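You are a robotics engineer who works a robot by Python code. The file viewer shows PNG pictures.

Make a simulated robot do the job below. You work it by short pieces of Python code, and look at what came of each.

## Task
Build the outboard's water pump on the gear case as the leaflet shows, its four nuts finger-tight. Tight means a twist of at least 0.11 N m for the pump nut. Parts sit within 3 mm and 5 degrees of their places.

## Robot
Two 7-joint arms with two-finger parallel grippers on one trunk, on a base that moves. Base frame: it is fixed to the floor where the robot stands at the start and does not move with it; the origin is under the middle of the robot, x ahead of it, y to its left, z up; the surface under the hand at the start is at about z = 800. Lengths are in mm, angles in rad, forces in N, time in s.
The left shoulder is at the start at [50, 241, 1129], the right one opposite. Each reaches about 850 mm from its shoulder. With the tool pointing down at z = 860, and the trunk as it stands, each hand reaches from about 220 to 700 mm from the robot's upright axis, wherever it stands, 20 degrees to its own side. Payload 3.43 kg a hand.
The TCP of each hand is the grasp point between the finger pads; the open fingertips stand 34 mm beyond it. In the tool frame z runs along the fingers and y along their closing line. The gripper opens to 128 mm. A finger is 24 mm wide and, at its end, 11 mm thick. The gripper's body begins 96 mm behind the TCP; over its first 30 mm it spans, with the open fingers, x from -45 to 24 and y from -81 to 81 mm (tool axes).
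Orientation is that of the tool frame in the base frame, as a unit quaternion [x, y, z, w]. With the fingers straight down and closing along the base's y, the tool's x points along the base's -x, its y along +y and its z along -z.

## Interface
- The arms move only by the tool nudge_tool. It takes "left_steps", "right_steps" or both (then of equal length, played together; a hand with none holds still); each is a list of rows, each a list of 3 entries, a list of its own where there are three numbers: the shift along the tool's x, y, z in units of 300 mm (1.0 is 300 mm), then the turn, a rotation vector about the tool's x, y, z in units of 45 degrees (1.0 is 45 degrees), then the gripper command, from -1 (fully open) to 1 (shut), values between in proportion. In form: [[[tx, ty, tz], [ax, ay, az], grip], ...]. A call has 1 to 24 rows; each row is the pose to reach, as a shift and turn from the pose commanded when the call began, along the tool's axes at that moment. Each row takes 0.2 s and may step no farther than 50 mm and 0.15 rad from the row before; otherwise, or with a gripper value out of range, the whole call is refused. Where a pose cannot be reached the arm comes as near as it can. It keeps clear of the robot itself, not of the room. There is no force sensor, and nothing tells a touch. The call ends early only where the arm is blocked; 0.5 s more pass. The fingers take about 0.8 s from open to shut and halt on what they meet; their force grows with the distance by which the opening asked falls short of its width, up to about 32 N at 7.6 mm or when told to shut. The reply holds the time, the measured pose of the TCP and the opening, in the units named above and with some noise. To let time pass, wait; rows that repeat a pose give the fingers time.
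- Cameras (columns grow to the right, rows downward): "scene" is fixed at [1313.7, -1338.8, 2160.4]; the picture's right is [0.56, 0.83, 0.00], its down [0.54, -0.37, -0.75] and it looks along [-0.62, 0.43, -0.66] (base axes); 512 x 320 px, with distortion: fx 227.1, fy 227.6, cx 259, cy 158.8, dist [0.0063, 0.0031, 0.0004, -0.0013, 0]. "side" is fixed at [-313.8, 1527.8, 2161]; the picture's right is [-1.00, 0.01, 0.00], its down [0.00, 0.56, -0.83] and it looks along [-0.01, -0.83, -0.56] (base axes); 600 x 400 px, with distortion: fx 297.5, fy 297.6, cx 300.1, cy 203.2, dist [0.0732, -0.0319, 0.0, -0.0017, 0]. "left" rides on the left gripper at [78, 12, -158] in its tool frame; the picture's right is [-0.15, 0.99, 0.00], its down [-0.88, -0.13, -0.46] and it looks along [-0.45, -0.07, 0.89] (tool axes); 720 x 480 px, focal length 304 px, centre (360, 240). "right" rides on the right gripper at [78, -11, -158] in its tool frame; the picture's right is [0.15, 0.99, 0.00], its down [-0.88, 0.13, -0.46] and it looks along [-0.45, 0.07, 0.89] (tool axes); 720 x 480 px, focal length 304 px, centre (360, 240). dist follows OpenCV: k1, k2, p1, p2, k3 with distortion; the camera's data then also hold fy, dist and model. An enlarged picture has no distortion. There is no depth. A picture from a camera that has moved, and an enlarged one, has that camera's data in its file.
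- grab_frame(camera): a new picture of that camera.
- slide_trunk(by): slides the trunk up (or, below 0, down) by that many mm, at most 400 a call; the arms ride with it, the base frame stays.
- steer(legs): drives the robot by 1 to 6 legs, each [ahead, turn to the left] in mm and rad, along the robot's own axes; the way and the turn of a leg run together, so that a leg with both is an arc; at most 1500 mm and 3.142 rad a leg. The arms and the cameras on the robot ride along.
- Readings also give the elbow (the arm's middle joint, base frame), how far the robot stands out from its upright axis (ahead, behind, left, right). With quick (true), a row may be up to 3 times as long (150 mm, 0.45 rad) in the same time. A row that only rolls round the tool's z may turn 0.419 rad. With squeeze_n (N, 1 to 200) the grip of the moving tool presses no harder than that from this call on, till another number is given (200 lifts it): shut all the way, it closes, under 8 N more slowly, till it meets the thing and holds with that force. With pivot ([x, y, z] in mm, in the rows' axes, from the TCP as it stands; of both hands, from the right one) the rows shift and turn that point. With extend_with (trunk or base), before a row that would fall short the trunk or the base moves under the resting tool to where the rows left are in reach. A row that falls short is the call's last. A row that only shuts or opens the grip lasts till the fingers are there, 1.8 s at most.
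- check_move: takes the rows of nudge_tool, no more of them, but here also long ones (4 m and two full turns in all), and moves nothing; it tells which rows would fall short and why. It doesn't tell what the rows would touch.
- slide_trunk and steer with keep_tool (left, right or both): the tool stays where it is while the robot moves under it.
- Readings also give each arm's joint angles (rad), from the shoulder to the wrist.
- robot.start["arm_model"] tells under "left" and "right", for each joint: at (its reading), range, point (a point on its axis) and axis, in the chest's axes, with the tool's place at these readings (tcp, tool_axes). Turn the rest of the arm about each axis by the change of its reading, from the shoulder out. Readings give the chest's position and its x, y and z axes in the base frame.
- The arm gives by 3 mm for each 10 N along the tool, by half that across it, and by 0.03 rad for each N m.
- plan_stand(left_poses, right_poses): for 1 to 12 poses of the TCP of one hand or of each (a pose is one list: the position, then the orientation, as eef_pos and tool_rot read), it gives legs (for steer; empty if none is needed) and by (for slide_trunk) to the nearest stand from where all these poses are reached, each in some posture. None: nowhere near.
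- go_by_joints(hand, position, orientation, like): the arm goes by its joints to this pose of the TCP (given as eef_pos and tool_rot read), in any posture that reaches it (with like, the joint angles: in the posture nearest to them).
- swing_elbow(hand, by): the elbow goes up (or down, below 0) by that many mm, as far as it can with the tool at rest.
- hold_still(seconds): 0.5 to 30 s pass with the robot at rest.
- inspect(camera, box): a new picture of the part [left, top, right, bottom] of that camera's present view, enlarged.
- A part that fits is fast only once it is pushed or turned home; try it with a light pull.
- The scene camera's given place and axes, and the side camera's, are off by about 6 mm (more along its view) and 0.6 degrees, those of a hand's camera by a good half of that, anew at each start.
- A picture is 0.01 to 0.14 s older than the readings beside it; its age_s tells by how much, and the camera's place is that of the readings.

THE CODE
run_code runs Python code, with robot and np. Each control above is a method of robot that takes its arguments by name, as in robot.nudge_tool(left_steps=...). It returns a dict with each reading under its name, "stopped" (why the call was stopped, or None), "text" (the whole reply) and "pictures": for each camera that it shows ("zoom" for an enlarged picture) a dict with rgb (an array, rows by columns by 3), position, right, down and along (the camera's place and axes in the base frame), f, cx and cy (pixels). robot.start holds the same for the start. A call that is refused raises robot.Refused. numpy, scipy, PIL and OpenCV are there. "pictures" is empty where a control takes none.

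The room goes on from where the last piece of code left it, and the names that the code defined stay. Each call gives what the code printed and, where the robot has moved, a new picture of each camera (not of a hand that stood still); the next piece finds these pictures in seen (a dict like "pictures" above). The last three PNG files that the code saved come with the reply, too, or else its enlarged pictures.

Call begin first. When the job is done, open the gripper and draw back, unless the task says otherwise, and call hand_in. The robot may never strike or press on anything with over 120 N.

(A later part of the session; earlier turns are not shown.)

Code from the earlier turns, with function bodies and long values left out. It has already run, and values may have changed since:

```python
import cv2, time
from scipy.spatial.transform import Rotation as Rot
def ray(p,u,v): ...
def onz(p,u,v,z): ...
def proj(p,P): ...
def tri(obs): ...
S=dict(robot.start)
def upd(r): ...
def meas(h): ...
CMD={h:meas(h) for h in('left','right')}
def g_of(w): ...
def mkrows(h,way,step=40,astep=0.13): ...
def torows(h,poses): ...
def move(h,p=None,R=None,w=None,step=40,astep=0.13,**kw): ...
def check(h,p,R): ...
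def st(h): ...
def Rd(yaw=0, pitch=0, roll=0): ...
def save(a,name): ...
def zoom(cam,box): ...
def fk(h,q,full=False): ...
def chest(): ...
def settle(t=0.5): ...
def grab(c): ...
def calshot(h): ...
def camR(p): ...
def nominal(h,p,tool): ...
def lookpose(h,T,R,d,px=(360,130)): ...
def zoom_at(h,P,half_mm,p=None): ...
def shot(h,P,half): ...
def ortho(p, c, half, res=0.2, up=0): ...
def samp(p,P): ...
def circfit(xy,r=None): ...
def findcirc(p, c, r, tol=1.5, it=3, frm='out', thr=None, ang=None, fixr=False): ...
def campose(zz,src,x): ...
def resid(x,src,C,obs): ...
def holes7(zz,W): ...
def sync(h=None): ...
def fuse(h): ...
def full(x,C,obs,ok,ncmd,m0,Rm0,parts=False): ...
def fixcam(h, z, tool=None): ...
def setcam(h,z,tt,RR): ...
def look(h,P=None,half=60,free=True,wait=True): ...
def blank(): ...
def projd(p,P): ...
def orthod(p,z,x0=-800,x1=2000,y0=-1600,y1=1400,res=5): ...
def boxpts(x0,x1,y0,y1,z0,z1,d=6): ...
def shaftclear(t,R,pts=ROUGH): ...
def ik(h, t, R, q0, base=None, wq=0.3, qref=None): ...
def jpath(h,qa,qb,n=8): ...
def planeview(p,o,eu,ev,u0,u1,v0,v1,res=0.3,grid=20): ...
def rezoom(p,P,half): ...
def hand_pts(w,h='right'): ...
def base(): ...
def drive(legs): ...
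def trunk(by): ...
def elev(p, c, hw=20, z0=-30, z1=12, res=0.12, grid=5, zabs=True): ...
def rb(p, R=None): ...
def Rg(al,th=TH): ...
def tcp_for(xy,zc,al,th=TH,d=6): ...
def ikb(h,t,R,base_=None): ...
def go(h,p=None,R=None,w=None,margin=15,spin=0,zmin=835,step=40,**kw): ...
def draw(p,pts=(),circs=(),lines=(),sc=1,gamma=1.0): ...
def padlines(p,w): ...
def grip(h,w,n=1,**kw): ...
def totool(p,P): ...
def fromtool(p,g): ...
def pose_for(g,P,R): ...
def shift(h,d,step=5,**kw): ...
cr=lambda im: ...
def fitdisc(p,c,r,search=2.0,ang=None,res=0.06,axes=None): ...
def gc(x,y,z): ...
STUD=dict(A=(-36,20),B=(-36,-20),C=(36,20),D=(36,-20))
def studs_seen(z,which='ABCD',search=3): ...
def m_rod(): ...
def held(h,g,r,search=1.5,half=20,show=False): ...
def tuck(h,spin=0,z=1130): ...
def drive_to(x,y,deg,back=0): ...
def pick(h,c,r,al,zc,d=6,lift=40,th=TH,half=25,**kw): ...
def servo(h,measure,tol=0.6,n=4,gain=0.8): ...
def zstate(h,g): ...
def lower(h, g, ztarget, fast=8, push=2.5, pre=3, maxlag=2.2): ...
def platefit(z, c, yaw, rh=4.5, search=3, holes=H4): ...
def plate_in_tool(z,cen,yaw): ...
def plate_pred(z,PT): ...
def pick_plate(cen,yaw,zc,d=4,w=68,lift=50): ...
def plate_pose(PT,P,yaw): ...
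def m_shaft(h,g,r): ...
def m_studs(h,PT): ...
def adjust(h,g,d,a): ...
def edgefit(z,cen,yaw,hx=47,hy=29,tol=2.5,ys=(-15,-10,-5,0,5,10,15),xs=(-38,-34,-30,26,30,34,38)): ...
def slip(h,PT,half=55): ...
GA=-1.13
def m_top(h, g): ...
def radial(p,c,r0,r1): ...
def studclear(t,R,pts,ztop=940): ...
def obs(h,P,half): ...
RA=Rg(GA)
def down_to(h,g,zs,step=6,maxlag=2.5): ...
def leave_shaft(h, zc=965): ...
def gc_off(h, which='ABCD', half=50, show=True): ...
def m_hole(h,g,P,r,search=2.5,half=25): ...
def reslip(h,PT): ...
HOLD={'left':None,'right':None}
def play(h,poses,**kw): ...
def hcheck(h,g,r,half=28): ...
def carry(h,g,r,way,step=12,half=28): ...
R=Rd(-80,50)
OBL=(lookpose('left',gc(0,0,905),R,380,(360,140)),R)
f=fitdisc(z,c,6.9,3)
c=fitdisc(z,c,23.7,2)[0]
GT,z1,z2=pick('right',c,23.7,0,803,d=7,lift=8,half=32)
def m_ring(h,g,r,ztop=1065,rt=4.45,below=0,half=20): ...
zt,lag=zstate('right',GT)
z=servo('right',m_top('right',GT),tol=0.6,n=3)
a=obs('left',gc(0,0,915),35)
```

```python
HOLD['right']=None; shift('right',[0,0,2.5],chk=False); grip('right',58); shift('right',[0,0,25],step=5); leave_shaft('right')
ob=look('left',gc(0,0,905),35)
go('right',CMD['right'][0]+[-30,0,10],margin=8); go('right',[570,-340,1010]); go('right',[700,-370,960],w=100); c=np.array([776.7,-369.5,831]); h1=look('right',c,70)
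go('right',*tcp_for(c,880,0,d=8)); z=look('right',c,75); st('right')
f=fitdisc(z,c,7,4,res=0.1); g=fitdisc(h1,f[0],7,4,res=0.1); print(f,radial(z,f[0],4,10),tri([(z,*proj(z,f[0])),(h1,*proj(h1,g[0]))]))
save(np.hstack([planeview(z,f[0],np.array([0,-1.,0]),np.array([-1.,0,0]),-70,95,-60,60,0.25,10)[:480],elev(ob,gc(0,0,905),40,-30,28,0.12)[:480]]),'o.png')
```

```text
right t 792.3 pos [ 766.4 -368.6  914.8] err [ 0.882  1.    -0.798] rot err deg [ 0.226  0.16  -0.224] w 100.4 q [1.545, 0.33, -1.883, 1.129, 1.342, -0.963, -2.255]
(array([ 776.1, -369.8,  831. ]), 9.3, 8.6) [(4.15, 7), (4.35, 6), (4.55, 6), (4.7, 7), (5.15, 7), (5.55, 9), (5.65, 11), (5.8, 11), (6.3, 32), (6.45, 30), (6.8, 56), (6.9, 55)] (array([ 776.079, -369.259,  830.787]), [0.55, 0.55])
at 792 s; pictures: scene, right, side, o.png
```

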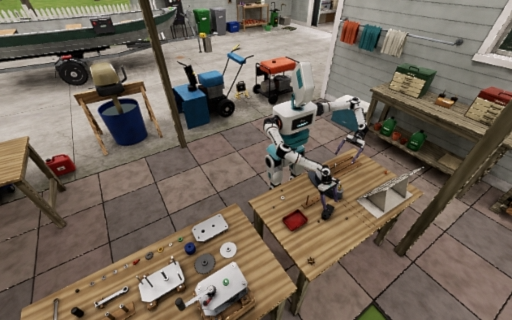

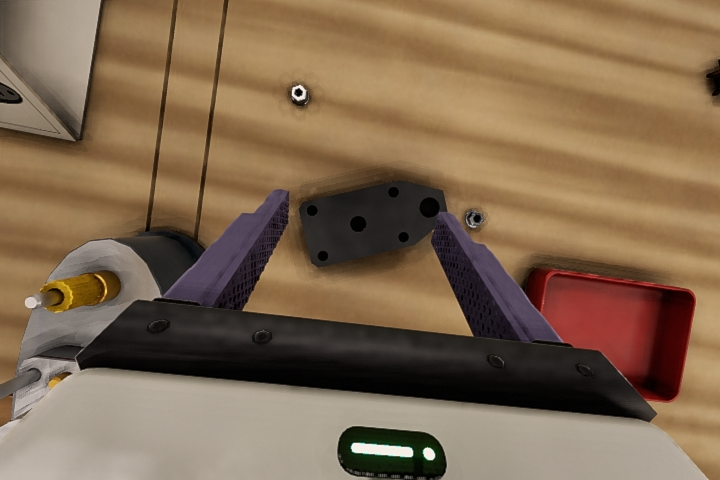

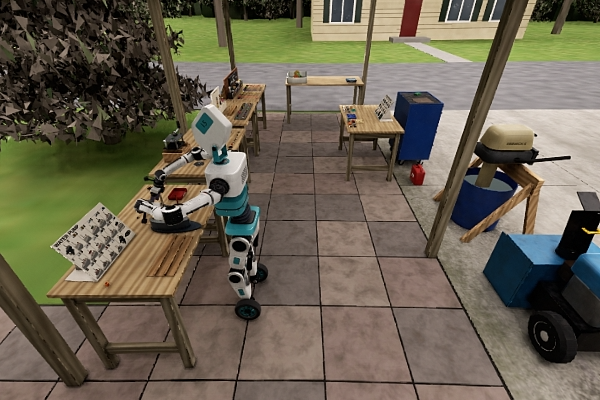

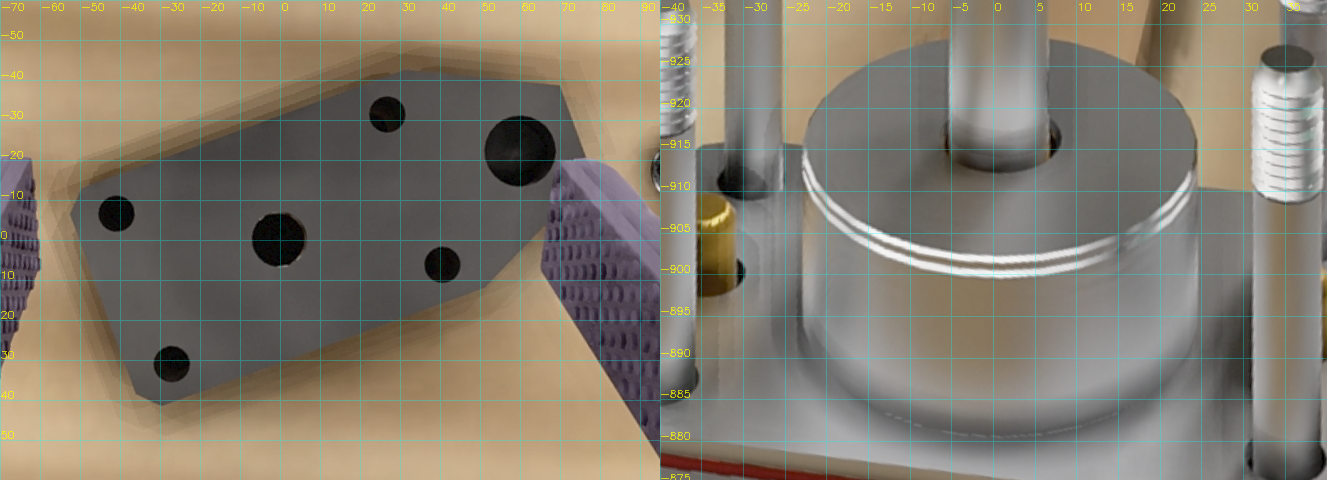

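```python
HC,HY,n,res=platefit(z,f[0],110.3); print(HC,HY,n,res)
go('right',[650,-400,1000],Rd(150,-10)); go('right',[520,-520,1020],Rd(90,10))
drive([[0,np.radians(22)-base()[2]]])
go('left',*OBL)
def tcp_vert(c,ztip): return np.array([c[0],c[1],ztip+34])
go('right',[700,-390,990],Rd(HY,0),w=76); go('right',tcp_vert(HC,860),Rd(HY,0))
z=look('right',HC,70); HC,HY,n,res=platefit(z,HC,HY); print(HC,HY,n,res)
Z=Rot.from_euler('z',HY,degrees=True)
save(planeview(z,HC,Z.apply([0,-1.,0]),Z.apply([-1.,0,0]),-50,50,-60,90,0.3,10),'o.png')
```

```text
[ 776.267 -369.665  831.271] 110.13646935988005 4 0.01
base [ 108.7   -206.2      0.391] {} out [552.0, 280.0, 589.0, 582.0]
[ 775.777 -369.501  830.327] 110.09450782522178 4 0.04
at 804 s; pictures: scene, right, side, o.png
```

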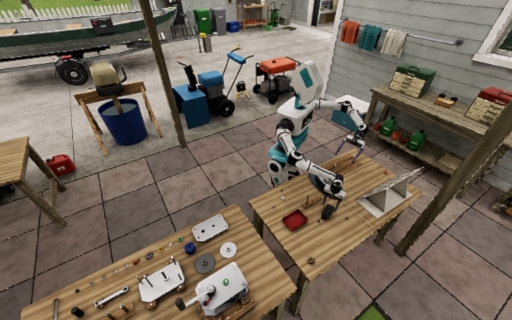

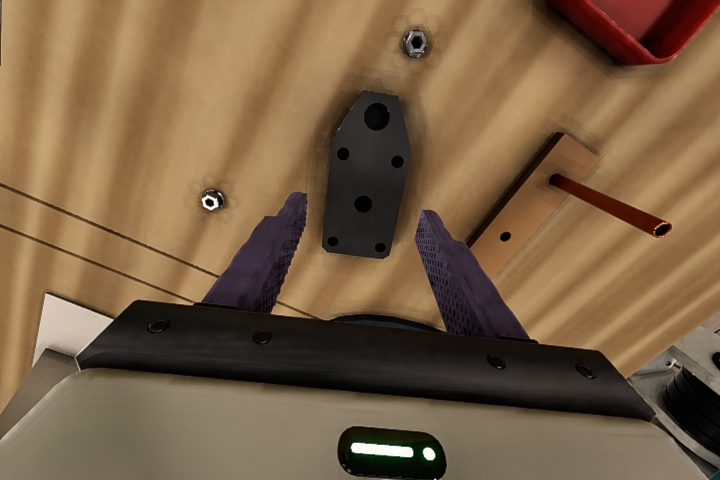

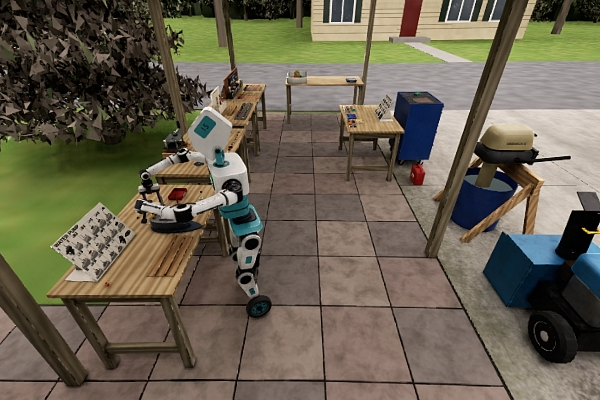

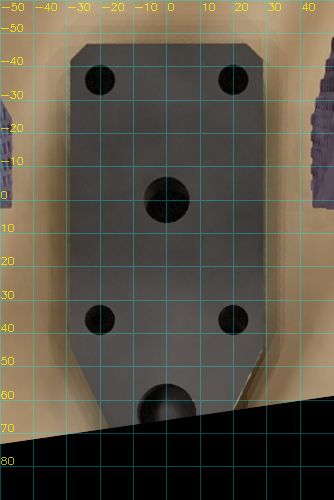

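```python
gp=HC+Z.apply([-12,0,0]); move('right',tcp_vert(gp,809),Rd(HY,0),step=8); grip('right',0); settle(); HOLD['right']=S['right_gripper_width']; print(HOLD)
shift('right',[0,0,6],step=2); move('right',R=Rd(GA,0),astep=0.08); shift('right',[0,0,-6],step=2); settle(); st('right'); HOLD['right']=None
grip('right',76); shift('right',[0,0,60],step=10)
c=np.array([gp[0]+12,gp[1],831]); z=look('right',c,70); HC,HY,n,res=platefit(z,c,GA); print(HC,HY,n,res)
go('right',[740,-372,950],Rd(90,0)); go('right',*tcp_for(HC,880,HY,d=12)); z=look('right',HC-[12,0,0],75); HC,HY,n,res=platefit(z,HC,HY); print(HC,HY,n,res)
Z=Rot.from_euler('z',HY,degrees=True); print(fitdisc(z,HC+Z.apply([-64,0,0]),8.8,2)[0]-HC, radial(z,fitdisc(z,HC+Z.apply([-64,0,0]),8.8,2)[0],3,11))
save(planeview(z,HC,Z.apply([0,-1.,0]),Z.apply([-1.,0,0]),-50,50,-60,90,0.3,10),'o.png')
```

```text
{'left': None, 'right': 57.9}
right t 815.7 pos [ 779.8 -380.9  843.7] err [-0.099 -0.13   0.7  ] rot err deg [ 0.229 -0.002 -0.016] w 57.9 q [1.415, 0.82, -1.817, 1.012, 1.679, -1.21, 0.597]
[ 791.261 -381.315  830.837] -1.2666941871215804 4 0.03
[ 791.368 -380.996  830.735] -1.2408368912110166 4 0.01
[-63.985   1.386   0.   ] [(3.15, 4), (3.9, 4), (4.55, 4), (4.9, 4), (5.0, 5), (5.15, 4), (5.25, 4), (5.8, 5), (6.1, 4), (6.3, 4), (6.55, 4), (7.1, 4), (7.3, 5), (7.4, 5), (7.7, 5), (7.8, 5), (7.95, 5), (8.25, 7), (8.35, 8), (8.85, 72)]
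at 825 s; pictures: scene, right, side, o.png
```

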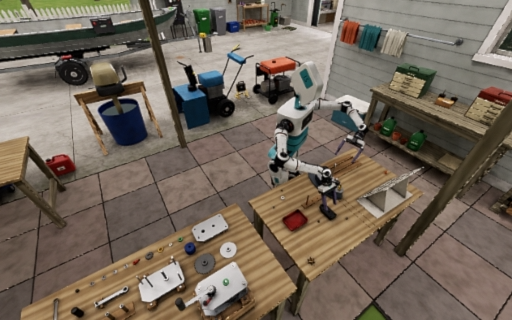

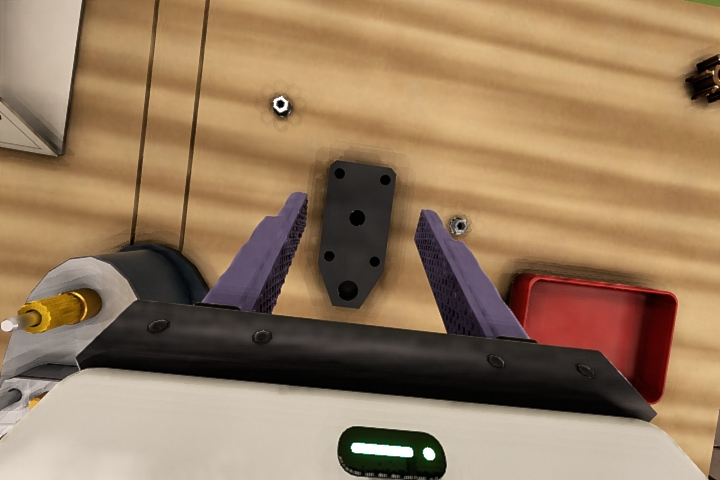

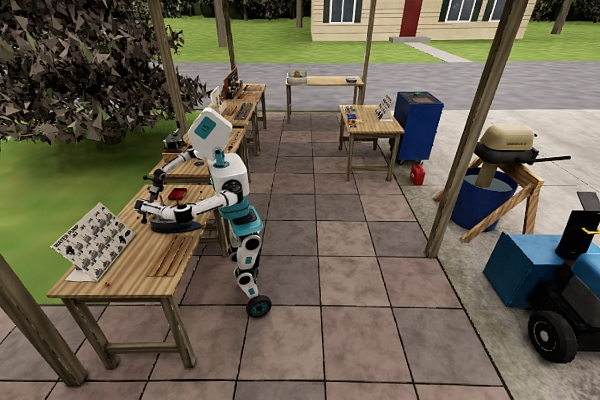

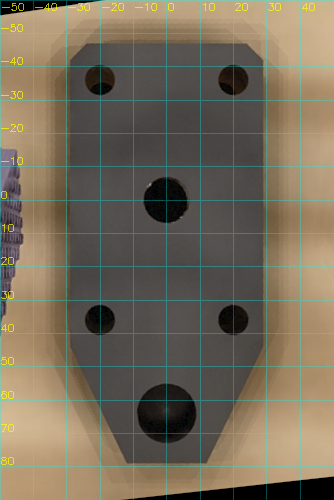

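```python
def hpl(h,PT,half=60):
    z=look(h,fromtool({'tool':CMD[h]},PT[0]),half); c0,y0=plate_pred(z,PT); c,y,n,res=platefit(z,c0,y0,search=1.5); print('  grip',c-c0,round(y-y0,2),n,res,S[h+'_gripper_width']); return z,c-c0
h='right'; go(h,*tcp_for(HC,838,HY,d=15),w=72,zmin=820,step=15); z=look(h,HC,60); HC,HY,n,res=platefit(z,HC,HY); print(HC,HY)
move(h,*tcp_for(HC,804,HY,d=15),step=6); grip(h,0); z1=look(h,HC,60,free=False); c1,y1,n,res=platefit(z1,HC,HY); PT=plate_in_tool(z1,c1,y1); HOLD[h]=S[h+'_gripper_width']; print(c1,y1,n,res,PT[0],HOLD)
shift(h,[0,0,8],step=3); settle(2); hpl(h,PT)
for P in([780,-380,980],[720,-330,1120],gc(-0.3,-0.3,1120)):
    go(h,*plate_pose(PT,P,GA),step=12,zmin=805); z,m=hpl(h,PT); assert np.linalg.norm(m)<2
go(h,*plate_pose(PT,gc(-0.3,-0.3,1100),GA),margin=5,step=6); a=obs('left',gc(-10,0,1075),55)
go(h,*plate_pose(PT,gc(-0.3,-0.3,1080),GA),margin=5,step=4)
z=servo(h,m_ring(h,PT[0],6.85))
save(np.hstack([draw(z,circs=[(z['rc'],4.45),(z['c'],6.85)],gamma=0.6)[:,120:600],a]),'o.png')
```

```text
[ 791.571 -380.838  831.006] -1.2734280044059785
[ 791.493 -381.353  830.884] -1.230884954371198 4 0.02 [13.325  0.005 15.513] {'left': None, 'right': 57.6}
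  grip [ 0.007 -0.002  0.002] 0.0 4 0.01 57.6
  grip [ 0.046 -0.016 -0.167] -0.01 4 0.04 57.6
  grip [ 0.088 -0.045 -0.28 ] -0.03 4 0.11 57.6
  grip [ 0.059 -0.032 -0.221] -0.02 4 0.09 57.6
  part [ 618.482 -196.918 1079.582] ring fit [-0.18 -0.06] (10.9, 2.9) target (array([ 619.022, -197.518, 1065.   ]), 9.1, 2.8)
  off [  0.54   -0.6   -14.582]
  part [ 618.576 -197.138 1079.579] ring fit [-0.18 -0.06] (10.5, 2.8) target (array([ 619.056, -197.858, 1065.   ]), 8.9, 2.9)
  off [  0.48   -0.72  -14.579]
  part [ 619.751 -197.605 1080.47 ] ring fit [-0.18  0.  ] (10.0, 3.2) target (array([ 617.711, -198.205, 1065.   ]), 8.7, 3.0)
  off [ -2.04  -0.6  -15.47]
  part [ 618.662 -197.238 1080.341] ring fit [-0.18  0.  ] (10.3, 3.0) target (array([ 619.022, -197.478, 1065.   ]), 7.9, 2.7)
  off [  0.36   -0.24  -15.341]
at 849 s; pictures: scene, right, side, o.png
```

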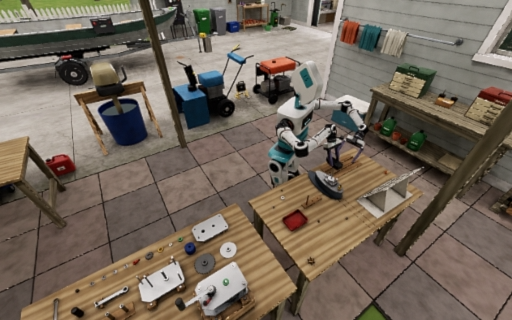

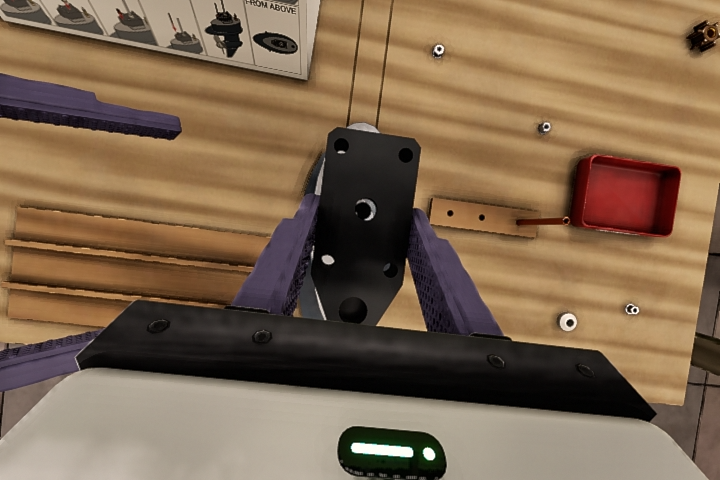

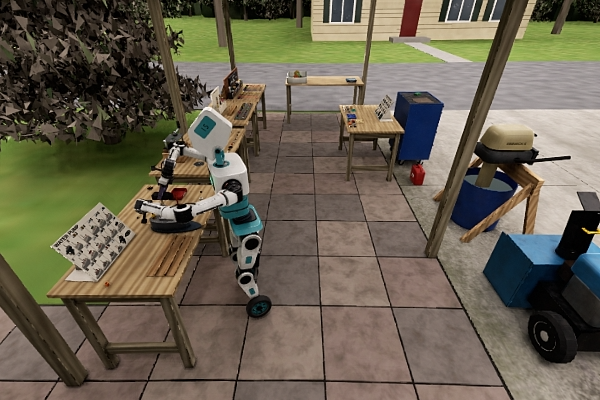

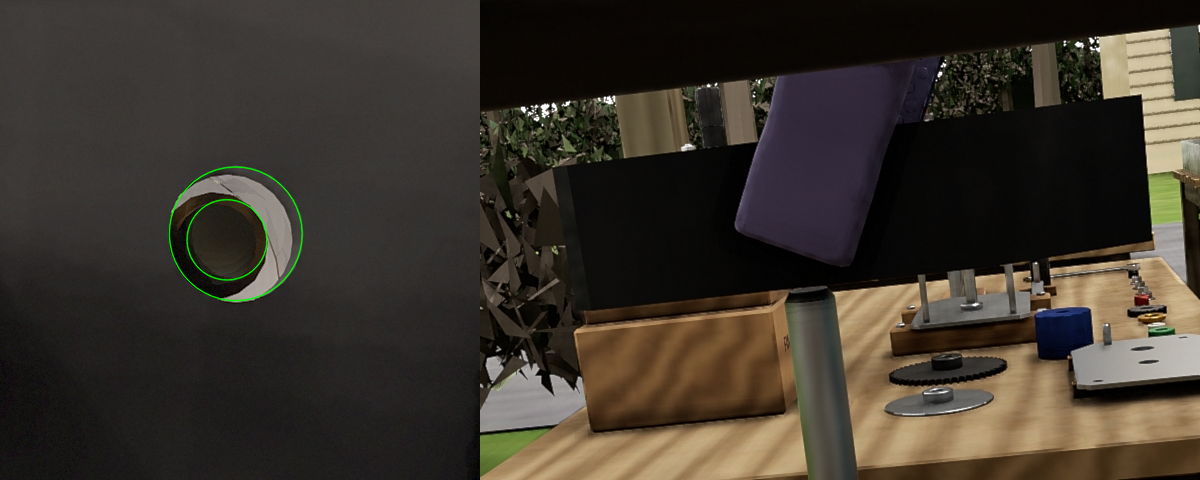

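```python
def m_rim(h,g):
    def m():
        z=look(h,fromtool({'tool':CMD[h]},g),12); c=fromtool(z,g); rc=fitdisc(z,[c[0],c[1],1063],6.0,2.5); print('  part',c,'rim',rc); z['c']=c; z['rc']=rc[0]
        return rc[0]-c,z
    return m
d,z=m_rim(h,PT[0])(); print(d)
a=cr(draw(z,sc=2,gamma=0.5)); b=cr(draw(z,circs=[(z['rc'],6.0),(z['rc']+[0,0,2],4.45),(z['c'],6.85)],sc=2,gamma=0.5))
save(np.hstack([a,b]),'o.png')
```

```text
part [ 618.767 -197.144 1080.386] rim (array([ 618.407, -196.124, 1063.   ]), 13.6, 4.1)
[ -0.36    1.02  -17.386]
at 849 s; pictures: scene, side, o.png
```

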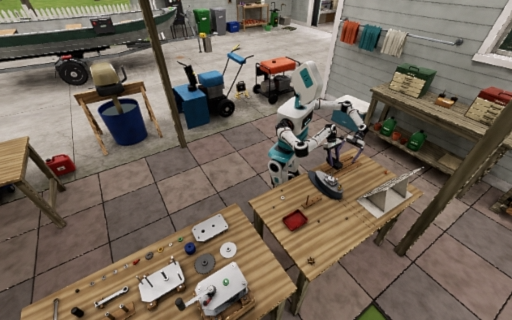

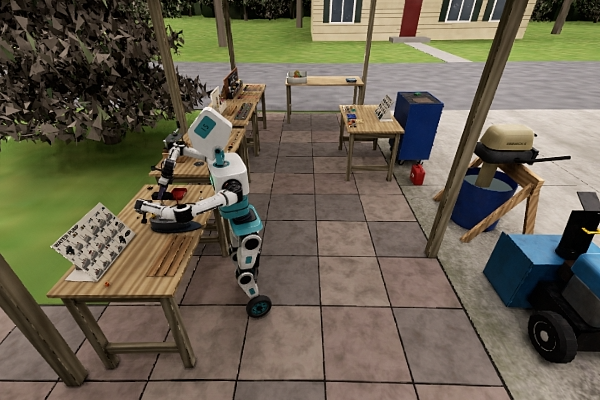

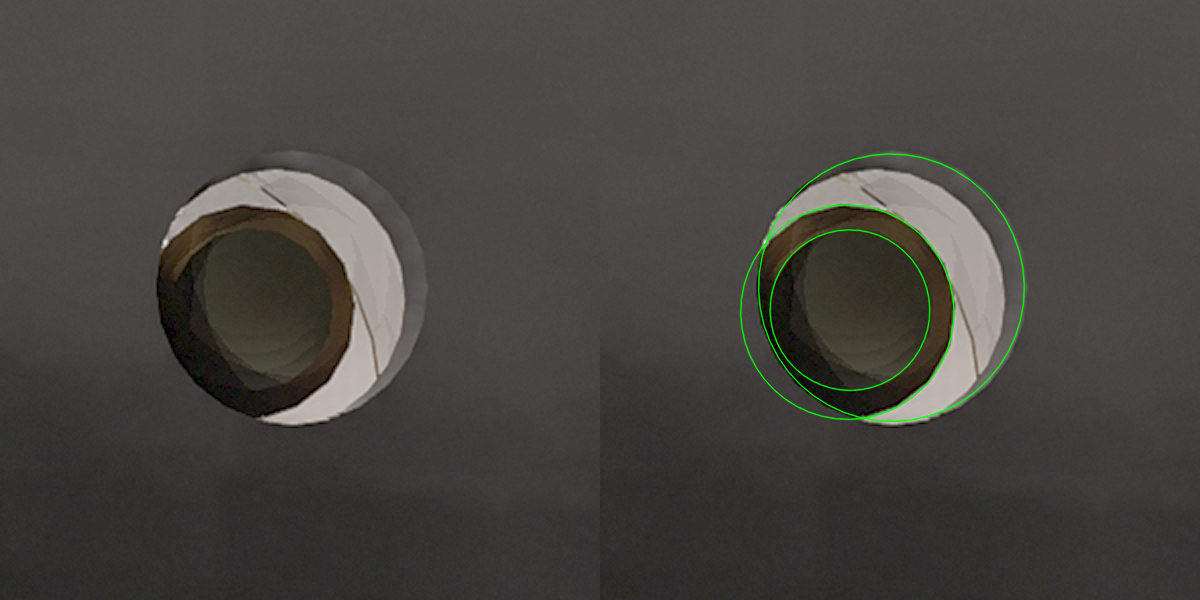

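```python
z=servo(h,m_rim(h,PT[0]),tol=0.6)
shift(h,[0,0,-22],step=2); zt,lag=zstate(h,PT[0]); assert lag<2.5
down_to(h,PT[0],[1010,975],step=6)
for i in range(3):
    d,z=m_top(h,PT[0])(); a=GA-plate_pred(z,PT)[1]; print(d,a)
    if np.linalg.norm(d[:2])<0.55 and abs(a)<0.3: break
    adjust(h,PT[0],0.7*d,0.7*a)
z,m=hpl(h,PT)
save(np.hstack([draw(z,gamma=0.6)[:,120:600],obs('left',gc(-5,0,940),50)]),'o.png')
```

```text
part [ 618.831 -197.039 1080.451] rim (array([ 618.471, -196.079, 1063.   ]), 13.7, 4.1)
  off [ -0.36    0.96  -17.451]
  part [ 618.414 -196.607 1079.965] rim (array([ 618.594, -196.187, 1063.   ]), 15.8, 4.2)
  off [  0.18    0.42  -16.965]
  part z 1058.2 tool-cmd [0.285 0.023 0.032] w 57.6
  part z 1009.8 tool-cmd [-0.857 -1.09  -0.238] w 57.6
  part z 975.3 tool-cmd [ 0.025 -1.614  0.261] w 57.6
  part [ 618.379 -197.534  975.229] shaft (array([ 618.699, -196.854, 1065.   ]), 16.0, 8.0)
[ 0.32   0.68  89.771] 0.10221919327039619
  part [ 618.465 -197.507  975.263] shaft (array([ 618.745, -196.827, 1065.   ]), 15.8, 8.1)
[ 0.28   0.68  89.737] 0.10227004402286766
  part [ 618.492 -196.654  974.787] shaft (array([ 618.092, -196.854, 1065.   ]), 16.0, 7.8)
[-0.4   -0.2   90.213] 0.12407957139874881
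  grip [ 0.034 -0.039 -0.046] -0.01 4 0.08 57.6
at 861 s; pictures: scene, right, side, o.png
```

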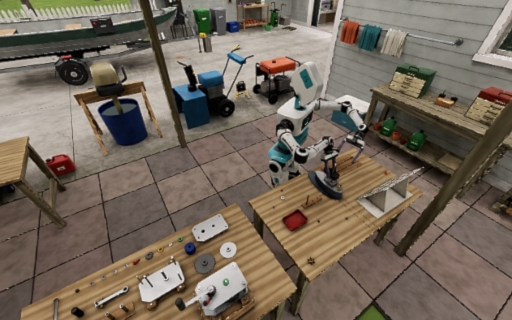

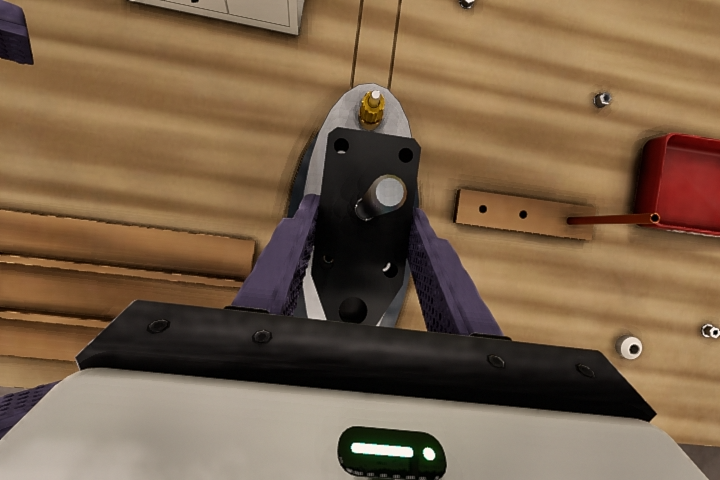

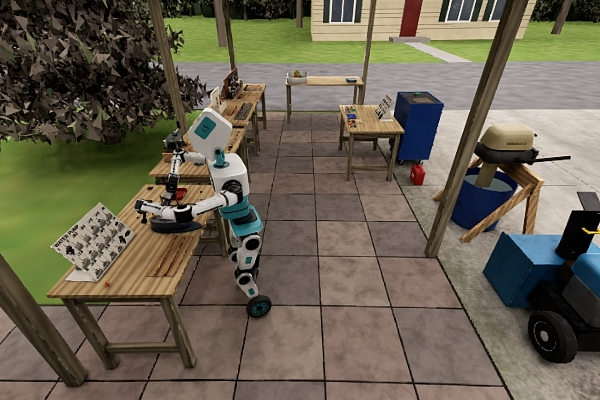

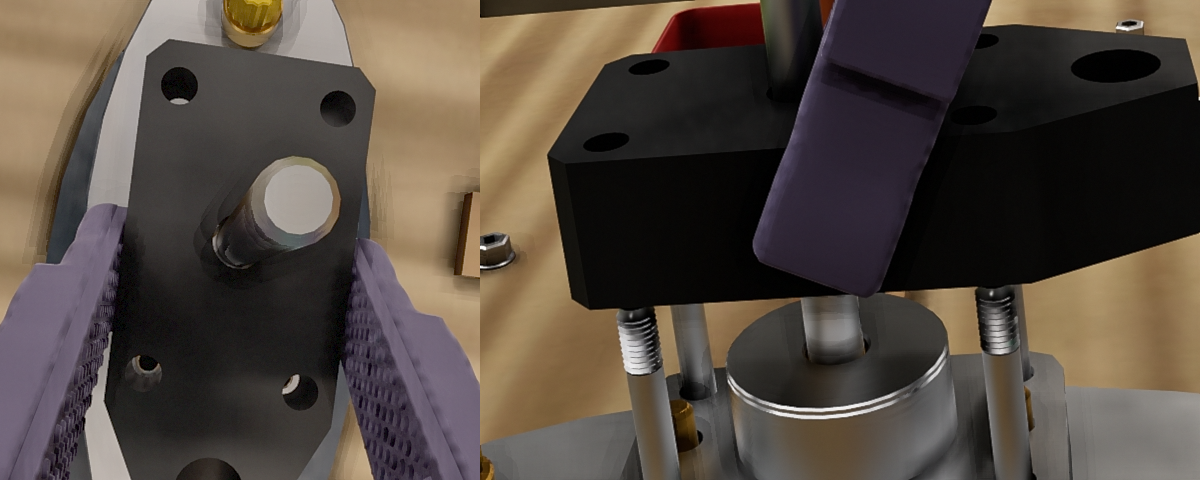

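```python
shift(h,[-0.15,0,0],chk=False); down_to(h,PT[0],[965,950,941,936,930],step=1.5)
zt=lower(h,PT[0],925.7,push=2.5)
z,m=hpl(h,PT)
save(obs('left',gc(-10,0,915),45),'o.png')
```

```text
part z 965.2 tool-cmd [-0.496  0.165  0.259] w 57.6
  part z 949.2 tool-cmd [ 0.033  0.938 -0.823] w 57.6
  part z 941.7 tool-cmd [0.763 1.192 0.708] w 57.6
  part z 936.7 tool-cmd [-0.651 -0.225  0.666] w 57.6
  part z 930.7 tool-cmd [-1.001  0.492  0.674] w 57.6
  part z 928.6 tool-cmd [-0.228  0.554 -0.128] w 57.6
  part z 927.0 tool-cmd [-0.08   0.268 -0.18 ] w 57.6
  part z 926.8 tool-cmd [0.155 0.282 1.117] w 57.6
  part z 926.8 tool-cmd [0.058 0.285 2.566] w 57.6
  grip [ 0.249 -0.245  1.865] 0.75 4 1.32 57.6
at 876 s; pictures: scene, right, side, o.png
```

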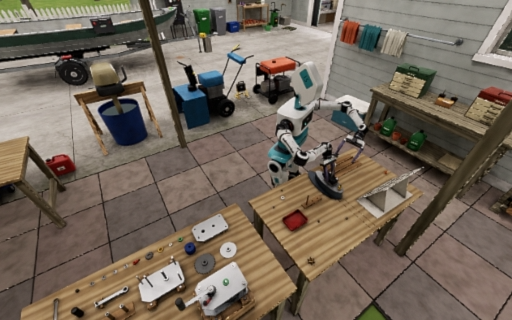

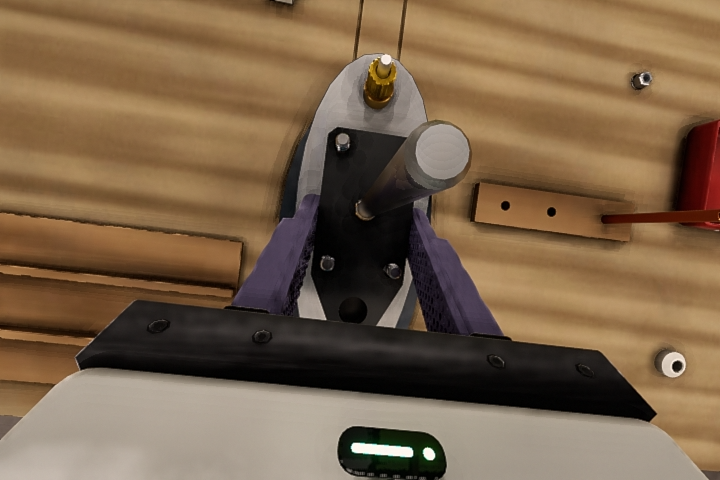

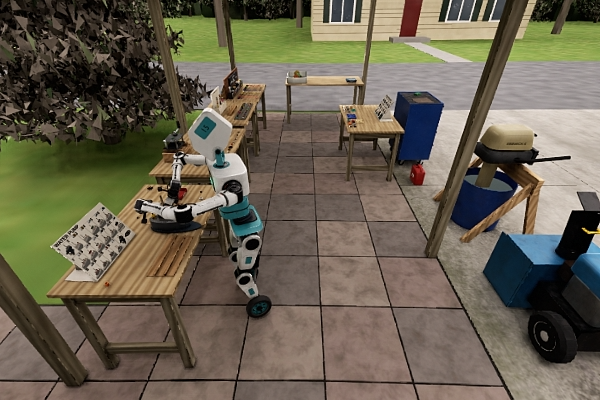

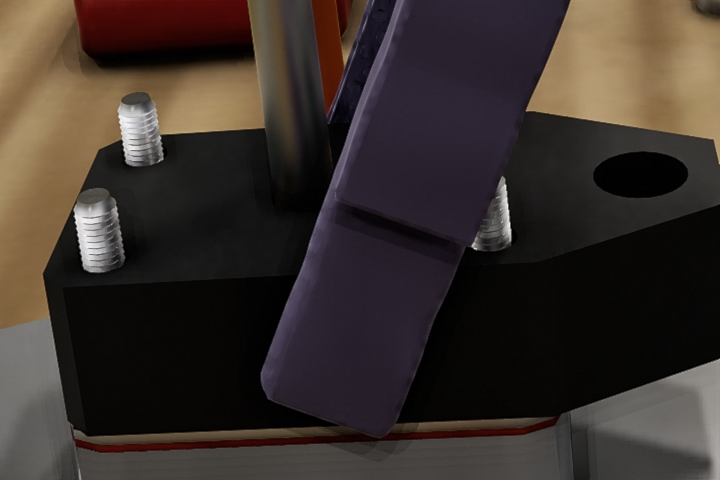

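```python
HOLD[h]=None; shift(h,[0,0,2.5],chk=False); grip(h,74); shift(h,[0,0,35],step=6); leave_shaft(h,975)
go(h,CMD[h][0]+[-20,0,10],margin=8); go(h,[570,-340,1020]); go(h,[720,-420,980],w=30)
c=np.array([798.,-489,810]); go(h,*tcp_for(c,850,0,d=6)); z=look(h,c,15); n1=z
go(h,tcp_vert(c,850),Rd(150,0)); z2=look(h,c,15)
save(np.hstack([planeview(z,c,np.array([0,-1.,0]),np.array([-1.,0,0]),-15,15,-15,15,0.0625,5),draw(z2,gamma=0.7)[:,120:600]]),'o.png')
```

```text
at 888 s; pictures: scene, right, side, o.png
```

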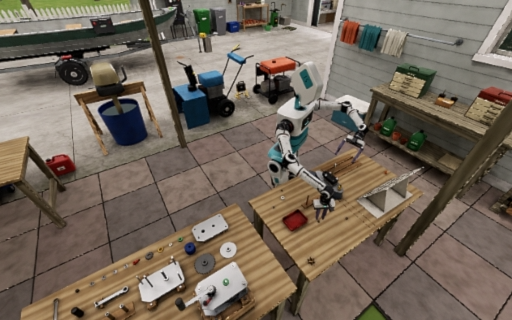

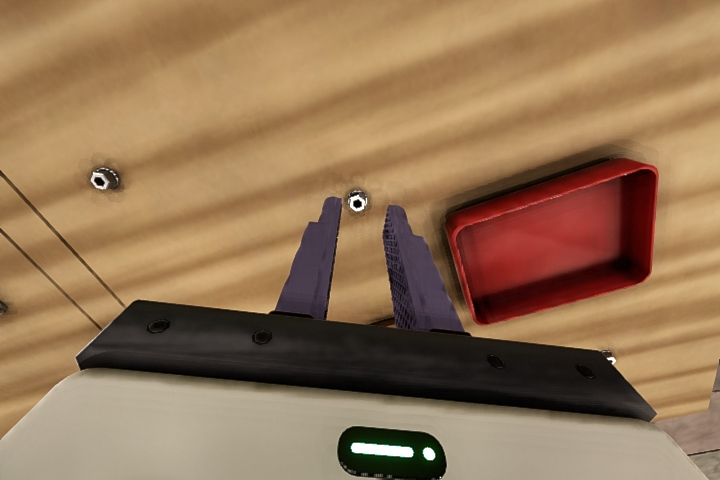

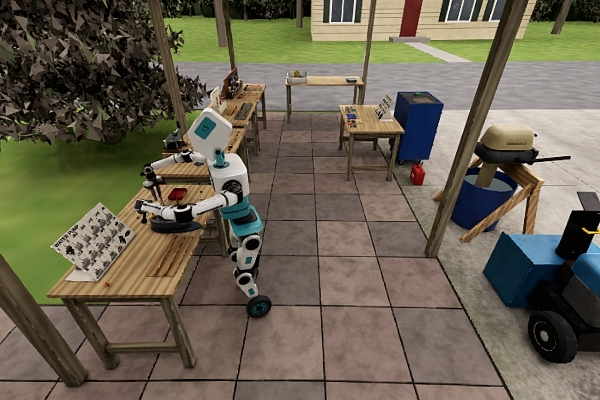

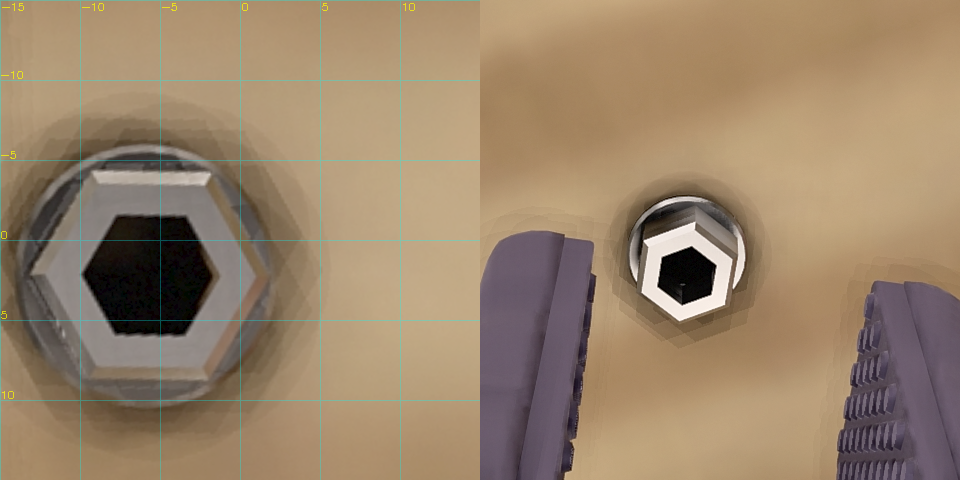

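```python
def fithex(p,c,search=2.0,angs=None,AF=(7.5,11.4),res=0.06):
    # centre of the nut's top and azimuth (mod 60) of a flat's normal
    c=np.array(c,float); n=int((8+search+1)/res); g=np.arange(-n,n+1)*res; X_,Y_=np.meshgrid(g,g,indexing='ij')
    uv=(proj(p,c+np.stack([X_,Y_,0*X_],-1))-0.5).astype(np.float32)
    I=cv2.remap(np.sqrt(p['rgb'].astype(np.float32))*16,uv[...,0],uv[...,1],cv2.INTER_LINEAR,borderMode=cv2.BORDER_REPLICATE); I=cv2.GaussianBlur(I,(0,0),0.12/res)
    gx=np.gradient(I,axis=0)/res; gy=np.gradient(I,axis=1)/res; m=int(search/res); best=(-1,)
    for a0 in(np.arange(0,60,2.) if angs is None else angs):
        sc=np.zeros((2*m+1,2*m+1)); N=0
        for k in range(3):
            a=np.radians(a0+60*k); ca,sa=np.cos(a),np.sin(a)
            E=np.sqrt(np.maximum(0,np.linalg.norm(gx*ca+gy*sa,axis=2)-1.5*np.linalg.norm(-gx*sa+gy*ca,axis=2)))
            for af in AF:
                for sg in(1,-1):
                    for t in np.linspace(-0.24,0.24,7)*af:
                        i0,j0=n+int(round((sg*af/2*ca-t*sa)/res)),n+int(round((sg*af/2*sa+t*ca)/res)); sc+=E[i0-m:i0+m+1,j0-m:j0+m+1]; N+=1
        sc/=N; i,j=np.unravel_index(sc.argmax(),sc.shape)
        if sc.max()>best[0]: best=(sc.max(),c+[(i-m)*res,(j-m)*res,0],a0,np.median(sc))
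    if angs is None: return fithex(p,best[1],0.5,best[2]+np.arange(-2,2.1,0.5),AF,res)
    return best[1],float(best[2]%60),round(float(best[0]),1)
def hexlines(c,a,af=13): A=np.radians(a+30+60*np.arange(7)); return np.array(c)+af/np.sqrt(3)*np.stack([np.cos(A),np.sin(A),0*A],1)
f1=fithex(n1,[795.8,-483.5,810]); f2=fithex(z2,[795.8,-483.5,810],3); print(f1,f2,tri([(n1,*proj(n1,f1[0])),(z2,*proj(z2,f2[0]))]))
save(draw(z2,lines=[hexlines(*f2[:2],7.5),hexlines(*f2[:2],11.4),hexlines(f2[0]-[0,0,8.5],f2[1],13)],circs=[(f2[0]-[0,0,8.5],8.25)],sc=2,gamma=0.7)[300:780,420:900],'o.png')
```

```text
(array([ 795.8 , -483.44,  810.  ]), 59.5, 17.1) (array([ 795.2 , -483.14,  810.  ]), 59.0, 24.5) (array([ 795.786, -483.382,  811.698]), [0.01, 0.01])
at 888 s; pictures: o.png
```

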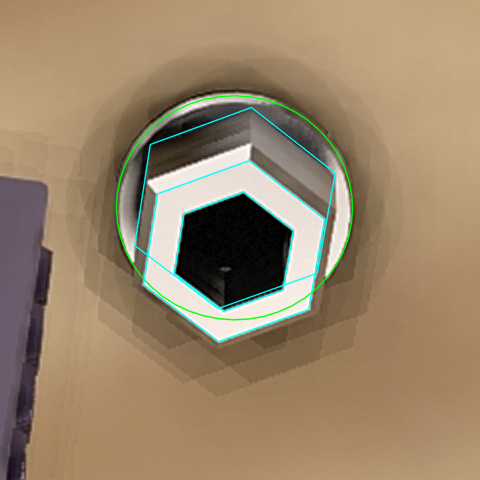

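```python
NOFF=3.0
def nut_pose(c,ztip,yaw,off=NOFF):
    R=Rd(yaw,0); return np.array([c[0],c[1],ztip])-R.apply([off,0,34]),R
def near60(a,target): return target+((a-target+30)%60-30)
def pick_nut(c,yaw0):
    h='right'; c=np.array([c[0],c[1],810.5])
    go(h,*nut_pose(c,840,yaw0),w=26); z=look(h,c,15); f=fithex(z,c,5); yaw=near60(f[1]-90,yaw0); print(f,yaw)
    go(h,*nut_pose(f[0],816,yaw),zmin=812,step=10); z=look(h,c,15); f=fithex(z,f[0],2); yaw=near60(f[1]-90,yaw); print(f,yaw)
    move(h,*nut_pose(f[0],803.5,yaw),step=4); grip(h,0); z1=look(h,c,15,free=False); f=fithex(z1,f[0],2,AF=(7.5,)); g=totool(z1,f[0]); print('gripped',S[h+'_gripper_width'],f,g)
    shift(h,[0,0,10],step=4); z2=look(h,c+[0,0,10],15); f=fithex(z2,fromtool(z2,g),1,AF=(7.5,)); print('lifted',S[h+'_gripper_width'],totool(z2,f[0])-g,f[1:]); HOLD[h]=S[h+'_gripper_width']
    return g,z2
def loc(z,which,zt=939.5,search=2.5):
    # shift of the camera that makes the seen stud ends fit the model; returns what to add to model points
    rays=[];P=[]
    for k in which:
        Q=gc(*STUD[k],zt); f=fitdisc(z,Q,3.0,search)
        if f[1]>6: rays.append((f[0]-z['position'])/np.linalg.norm(f[0]-z['position'])); P.append(Q)
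    A=np.diag([0,0,0.01]); b=np.zeros(3)
    for d,Q in zip(rays,P): M=np.eye(3)-np.outer(d,d); A=A+M; b+=M@(z['position']-Q)
    x=np.linalg.solve(A,b); res=[round(float(np.linalg.norm((np.eye(3)-np.outer(d,d))@(Q+x-z['position']))),2) for d,Q in zip(rays,P)]
    return x,res
GN,z2=pick_nut([795.5,-483.3],149.3)
go(h,[760,-440,950],step=15,zmin=810); go(h,[700,-320,1020],step=15); go(h,R=Rd(225,0),astep=0.1) if False else None
go(h,R=Rd(215,0)); st(h)
P=gc(*STUD['D'],0); go(h,*pose_for(GN,[P[0],P[1],990],Rd(215,0)),step=15); go(h,*pose_for(GN,[P[0],P[1],965],Rd(215,0)),step=8,margin=10)
z=look(h,gc(0,0,940),55); print(loc(z,'ABCD'),fromtool(z,GN),P)
save(np.hstack([draw(z2,gamma=0.7)[:,200:520],draw(z,circs=[(gc(*STUD[k],939.5),3) for k in STUD],gamma=0.7)]),'o.png')
```

```text
(array([ 795.86, -483.18,  810.5 ]), 0.0, 24.7) 150.0
(array([ 795.8, -483.6,  810.5]), 0.0, 25.2) 150.0
gripped 13.7 (array([ 795.5 , -481.98,  810.5 ]), 0.0, 28.4) [ 3.327 -0.048 26.292]
lifted 13.7 [-0.  0. -0.] (59.0, 22.7)
right t 901.9 pos [ 700.3 -317.3 1019.7] err [ 0.3  2.7 -0.3] rot err deg [-0.144  0.075  0.166] w 13.7 q [1.709, 0.956, -1.637, 1.55, 1.649, -1.621, -2.77]
Traceback (most recent call last):
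  File "code116", line 25, in <module>
    P=gc(*STUD['D'],0); go(h,*pose_for(GN,[P[0],P[1],990],Rd(215,0)),step=15); go(h,*pose_for(GN,[P[0],P[1],965],Rd(215,0)),step=8,margin=10)
                        ~~^^^^^^^^^^^^^^^^^^^^^^^^^^^^^^^^^^^^^^^^^^^^^^^^^^^
  File "code39", line 12, in go
    if c<margin or zm<zmin: raise RuntimeError(f'path too close at {pp}: shaft {c}, lowest {zm}')
                            ^^^^^^^^^^^^^^^^^^^^^^^^^^^^^^^^^^^^^^^^^^^^^^^^^^^^^^^^^^^^^^^^^^^^^
RuntimeError: path too close at [ 652.    -218.554 1016.292]: shaft 7.6, lowest 982.3
at 902 s; pictures: scene, right, side, 1992_zoom.png, 1998_zoom.png, 2003_zoom.png
```

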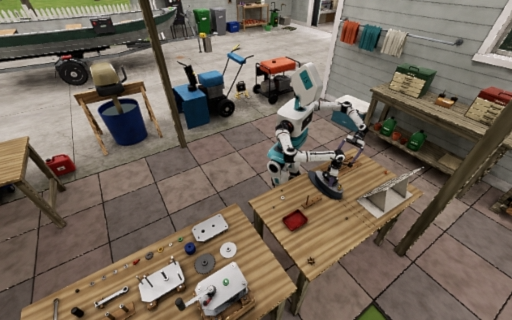

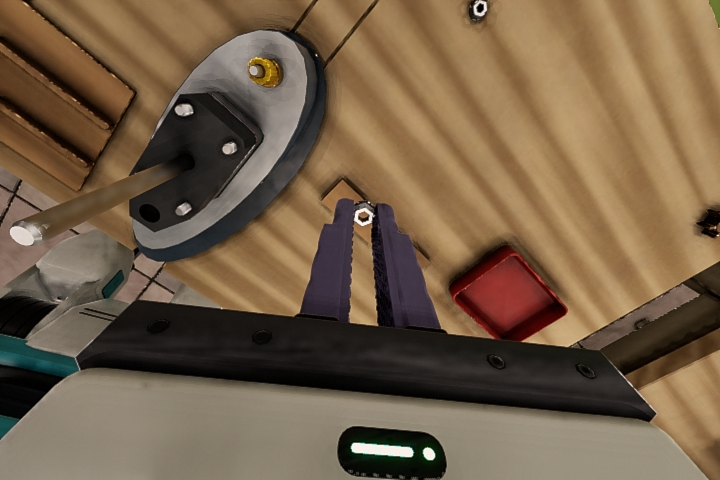

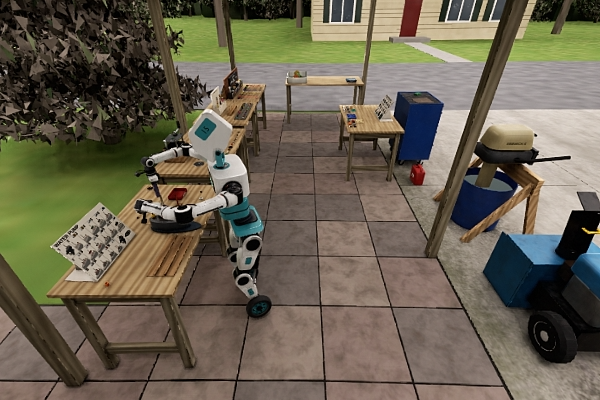

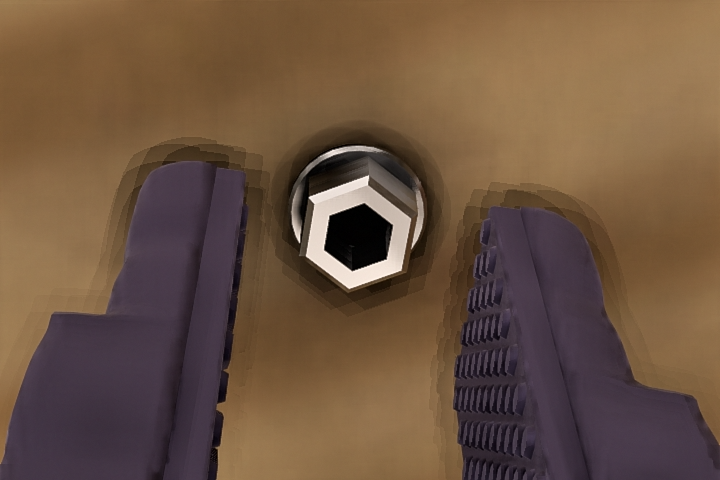

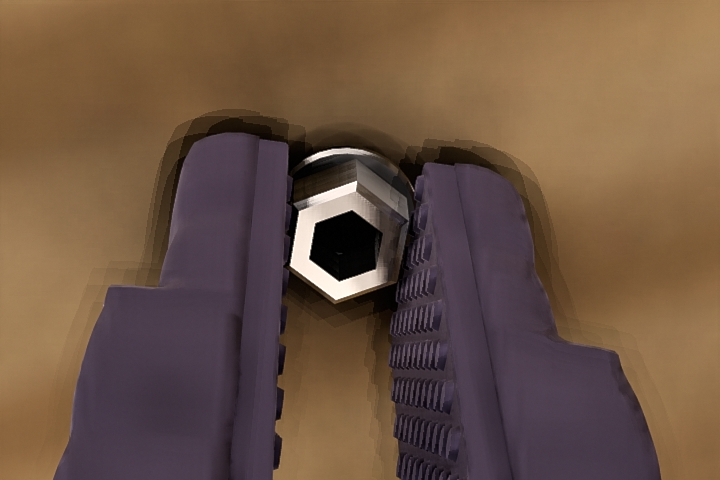

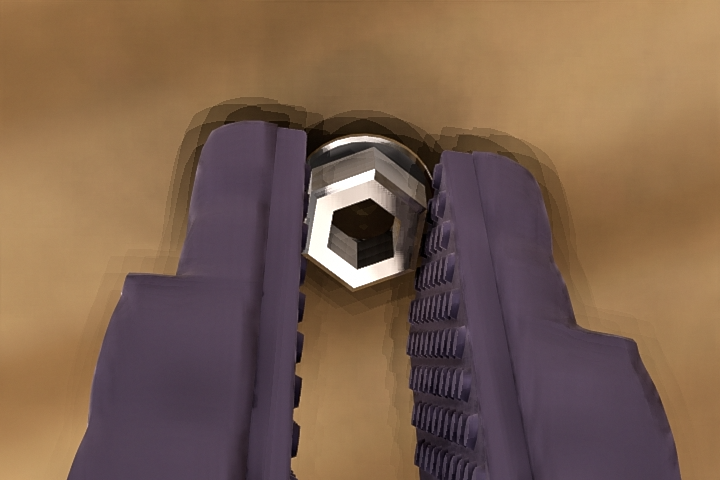

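```python
go(h,*pose_for(GN,[P[0]+15,P[1]-10,985],Rd(215,0)),step=15,margin=4); go(h,*pose_for(GN,[P[0],P[1],965],Rd(215,0)),step=8,margin=4)
z=look(h,gc(0,0,940),55); print(loc(z,'ABCD'),fromtool(z,GN),P)
save(np.hstack([draw(z,circs=[(gc(*STUD[k],939.5),3) for k in STUD],gamma=0.7),obs('left',[P[0],P[1],950],25)]),'o.png')
```

```text
(array([-0.589, -1.245,  0.573]), [0.04, 0.04]) [ 655.035 -216.358  964.695] [ 654.699 -216.606    0.   ]
at 905 s; pictures: scene, right, side, o.png
```

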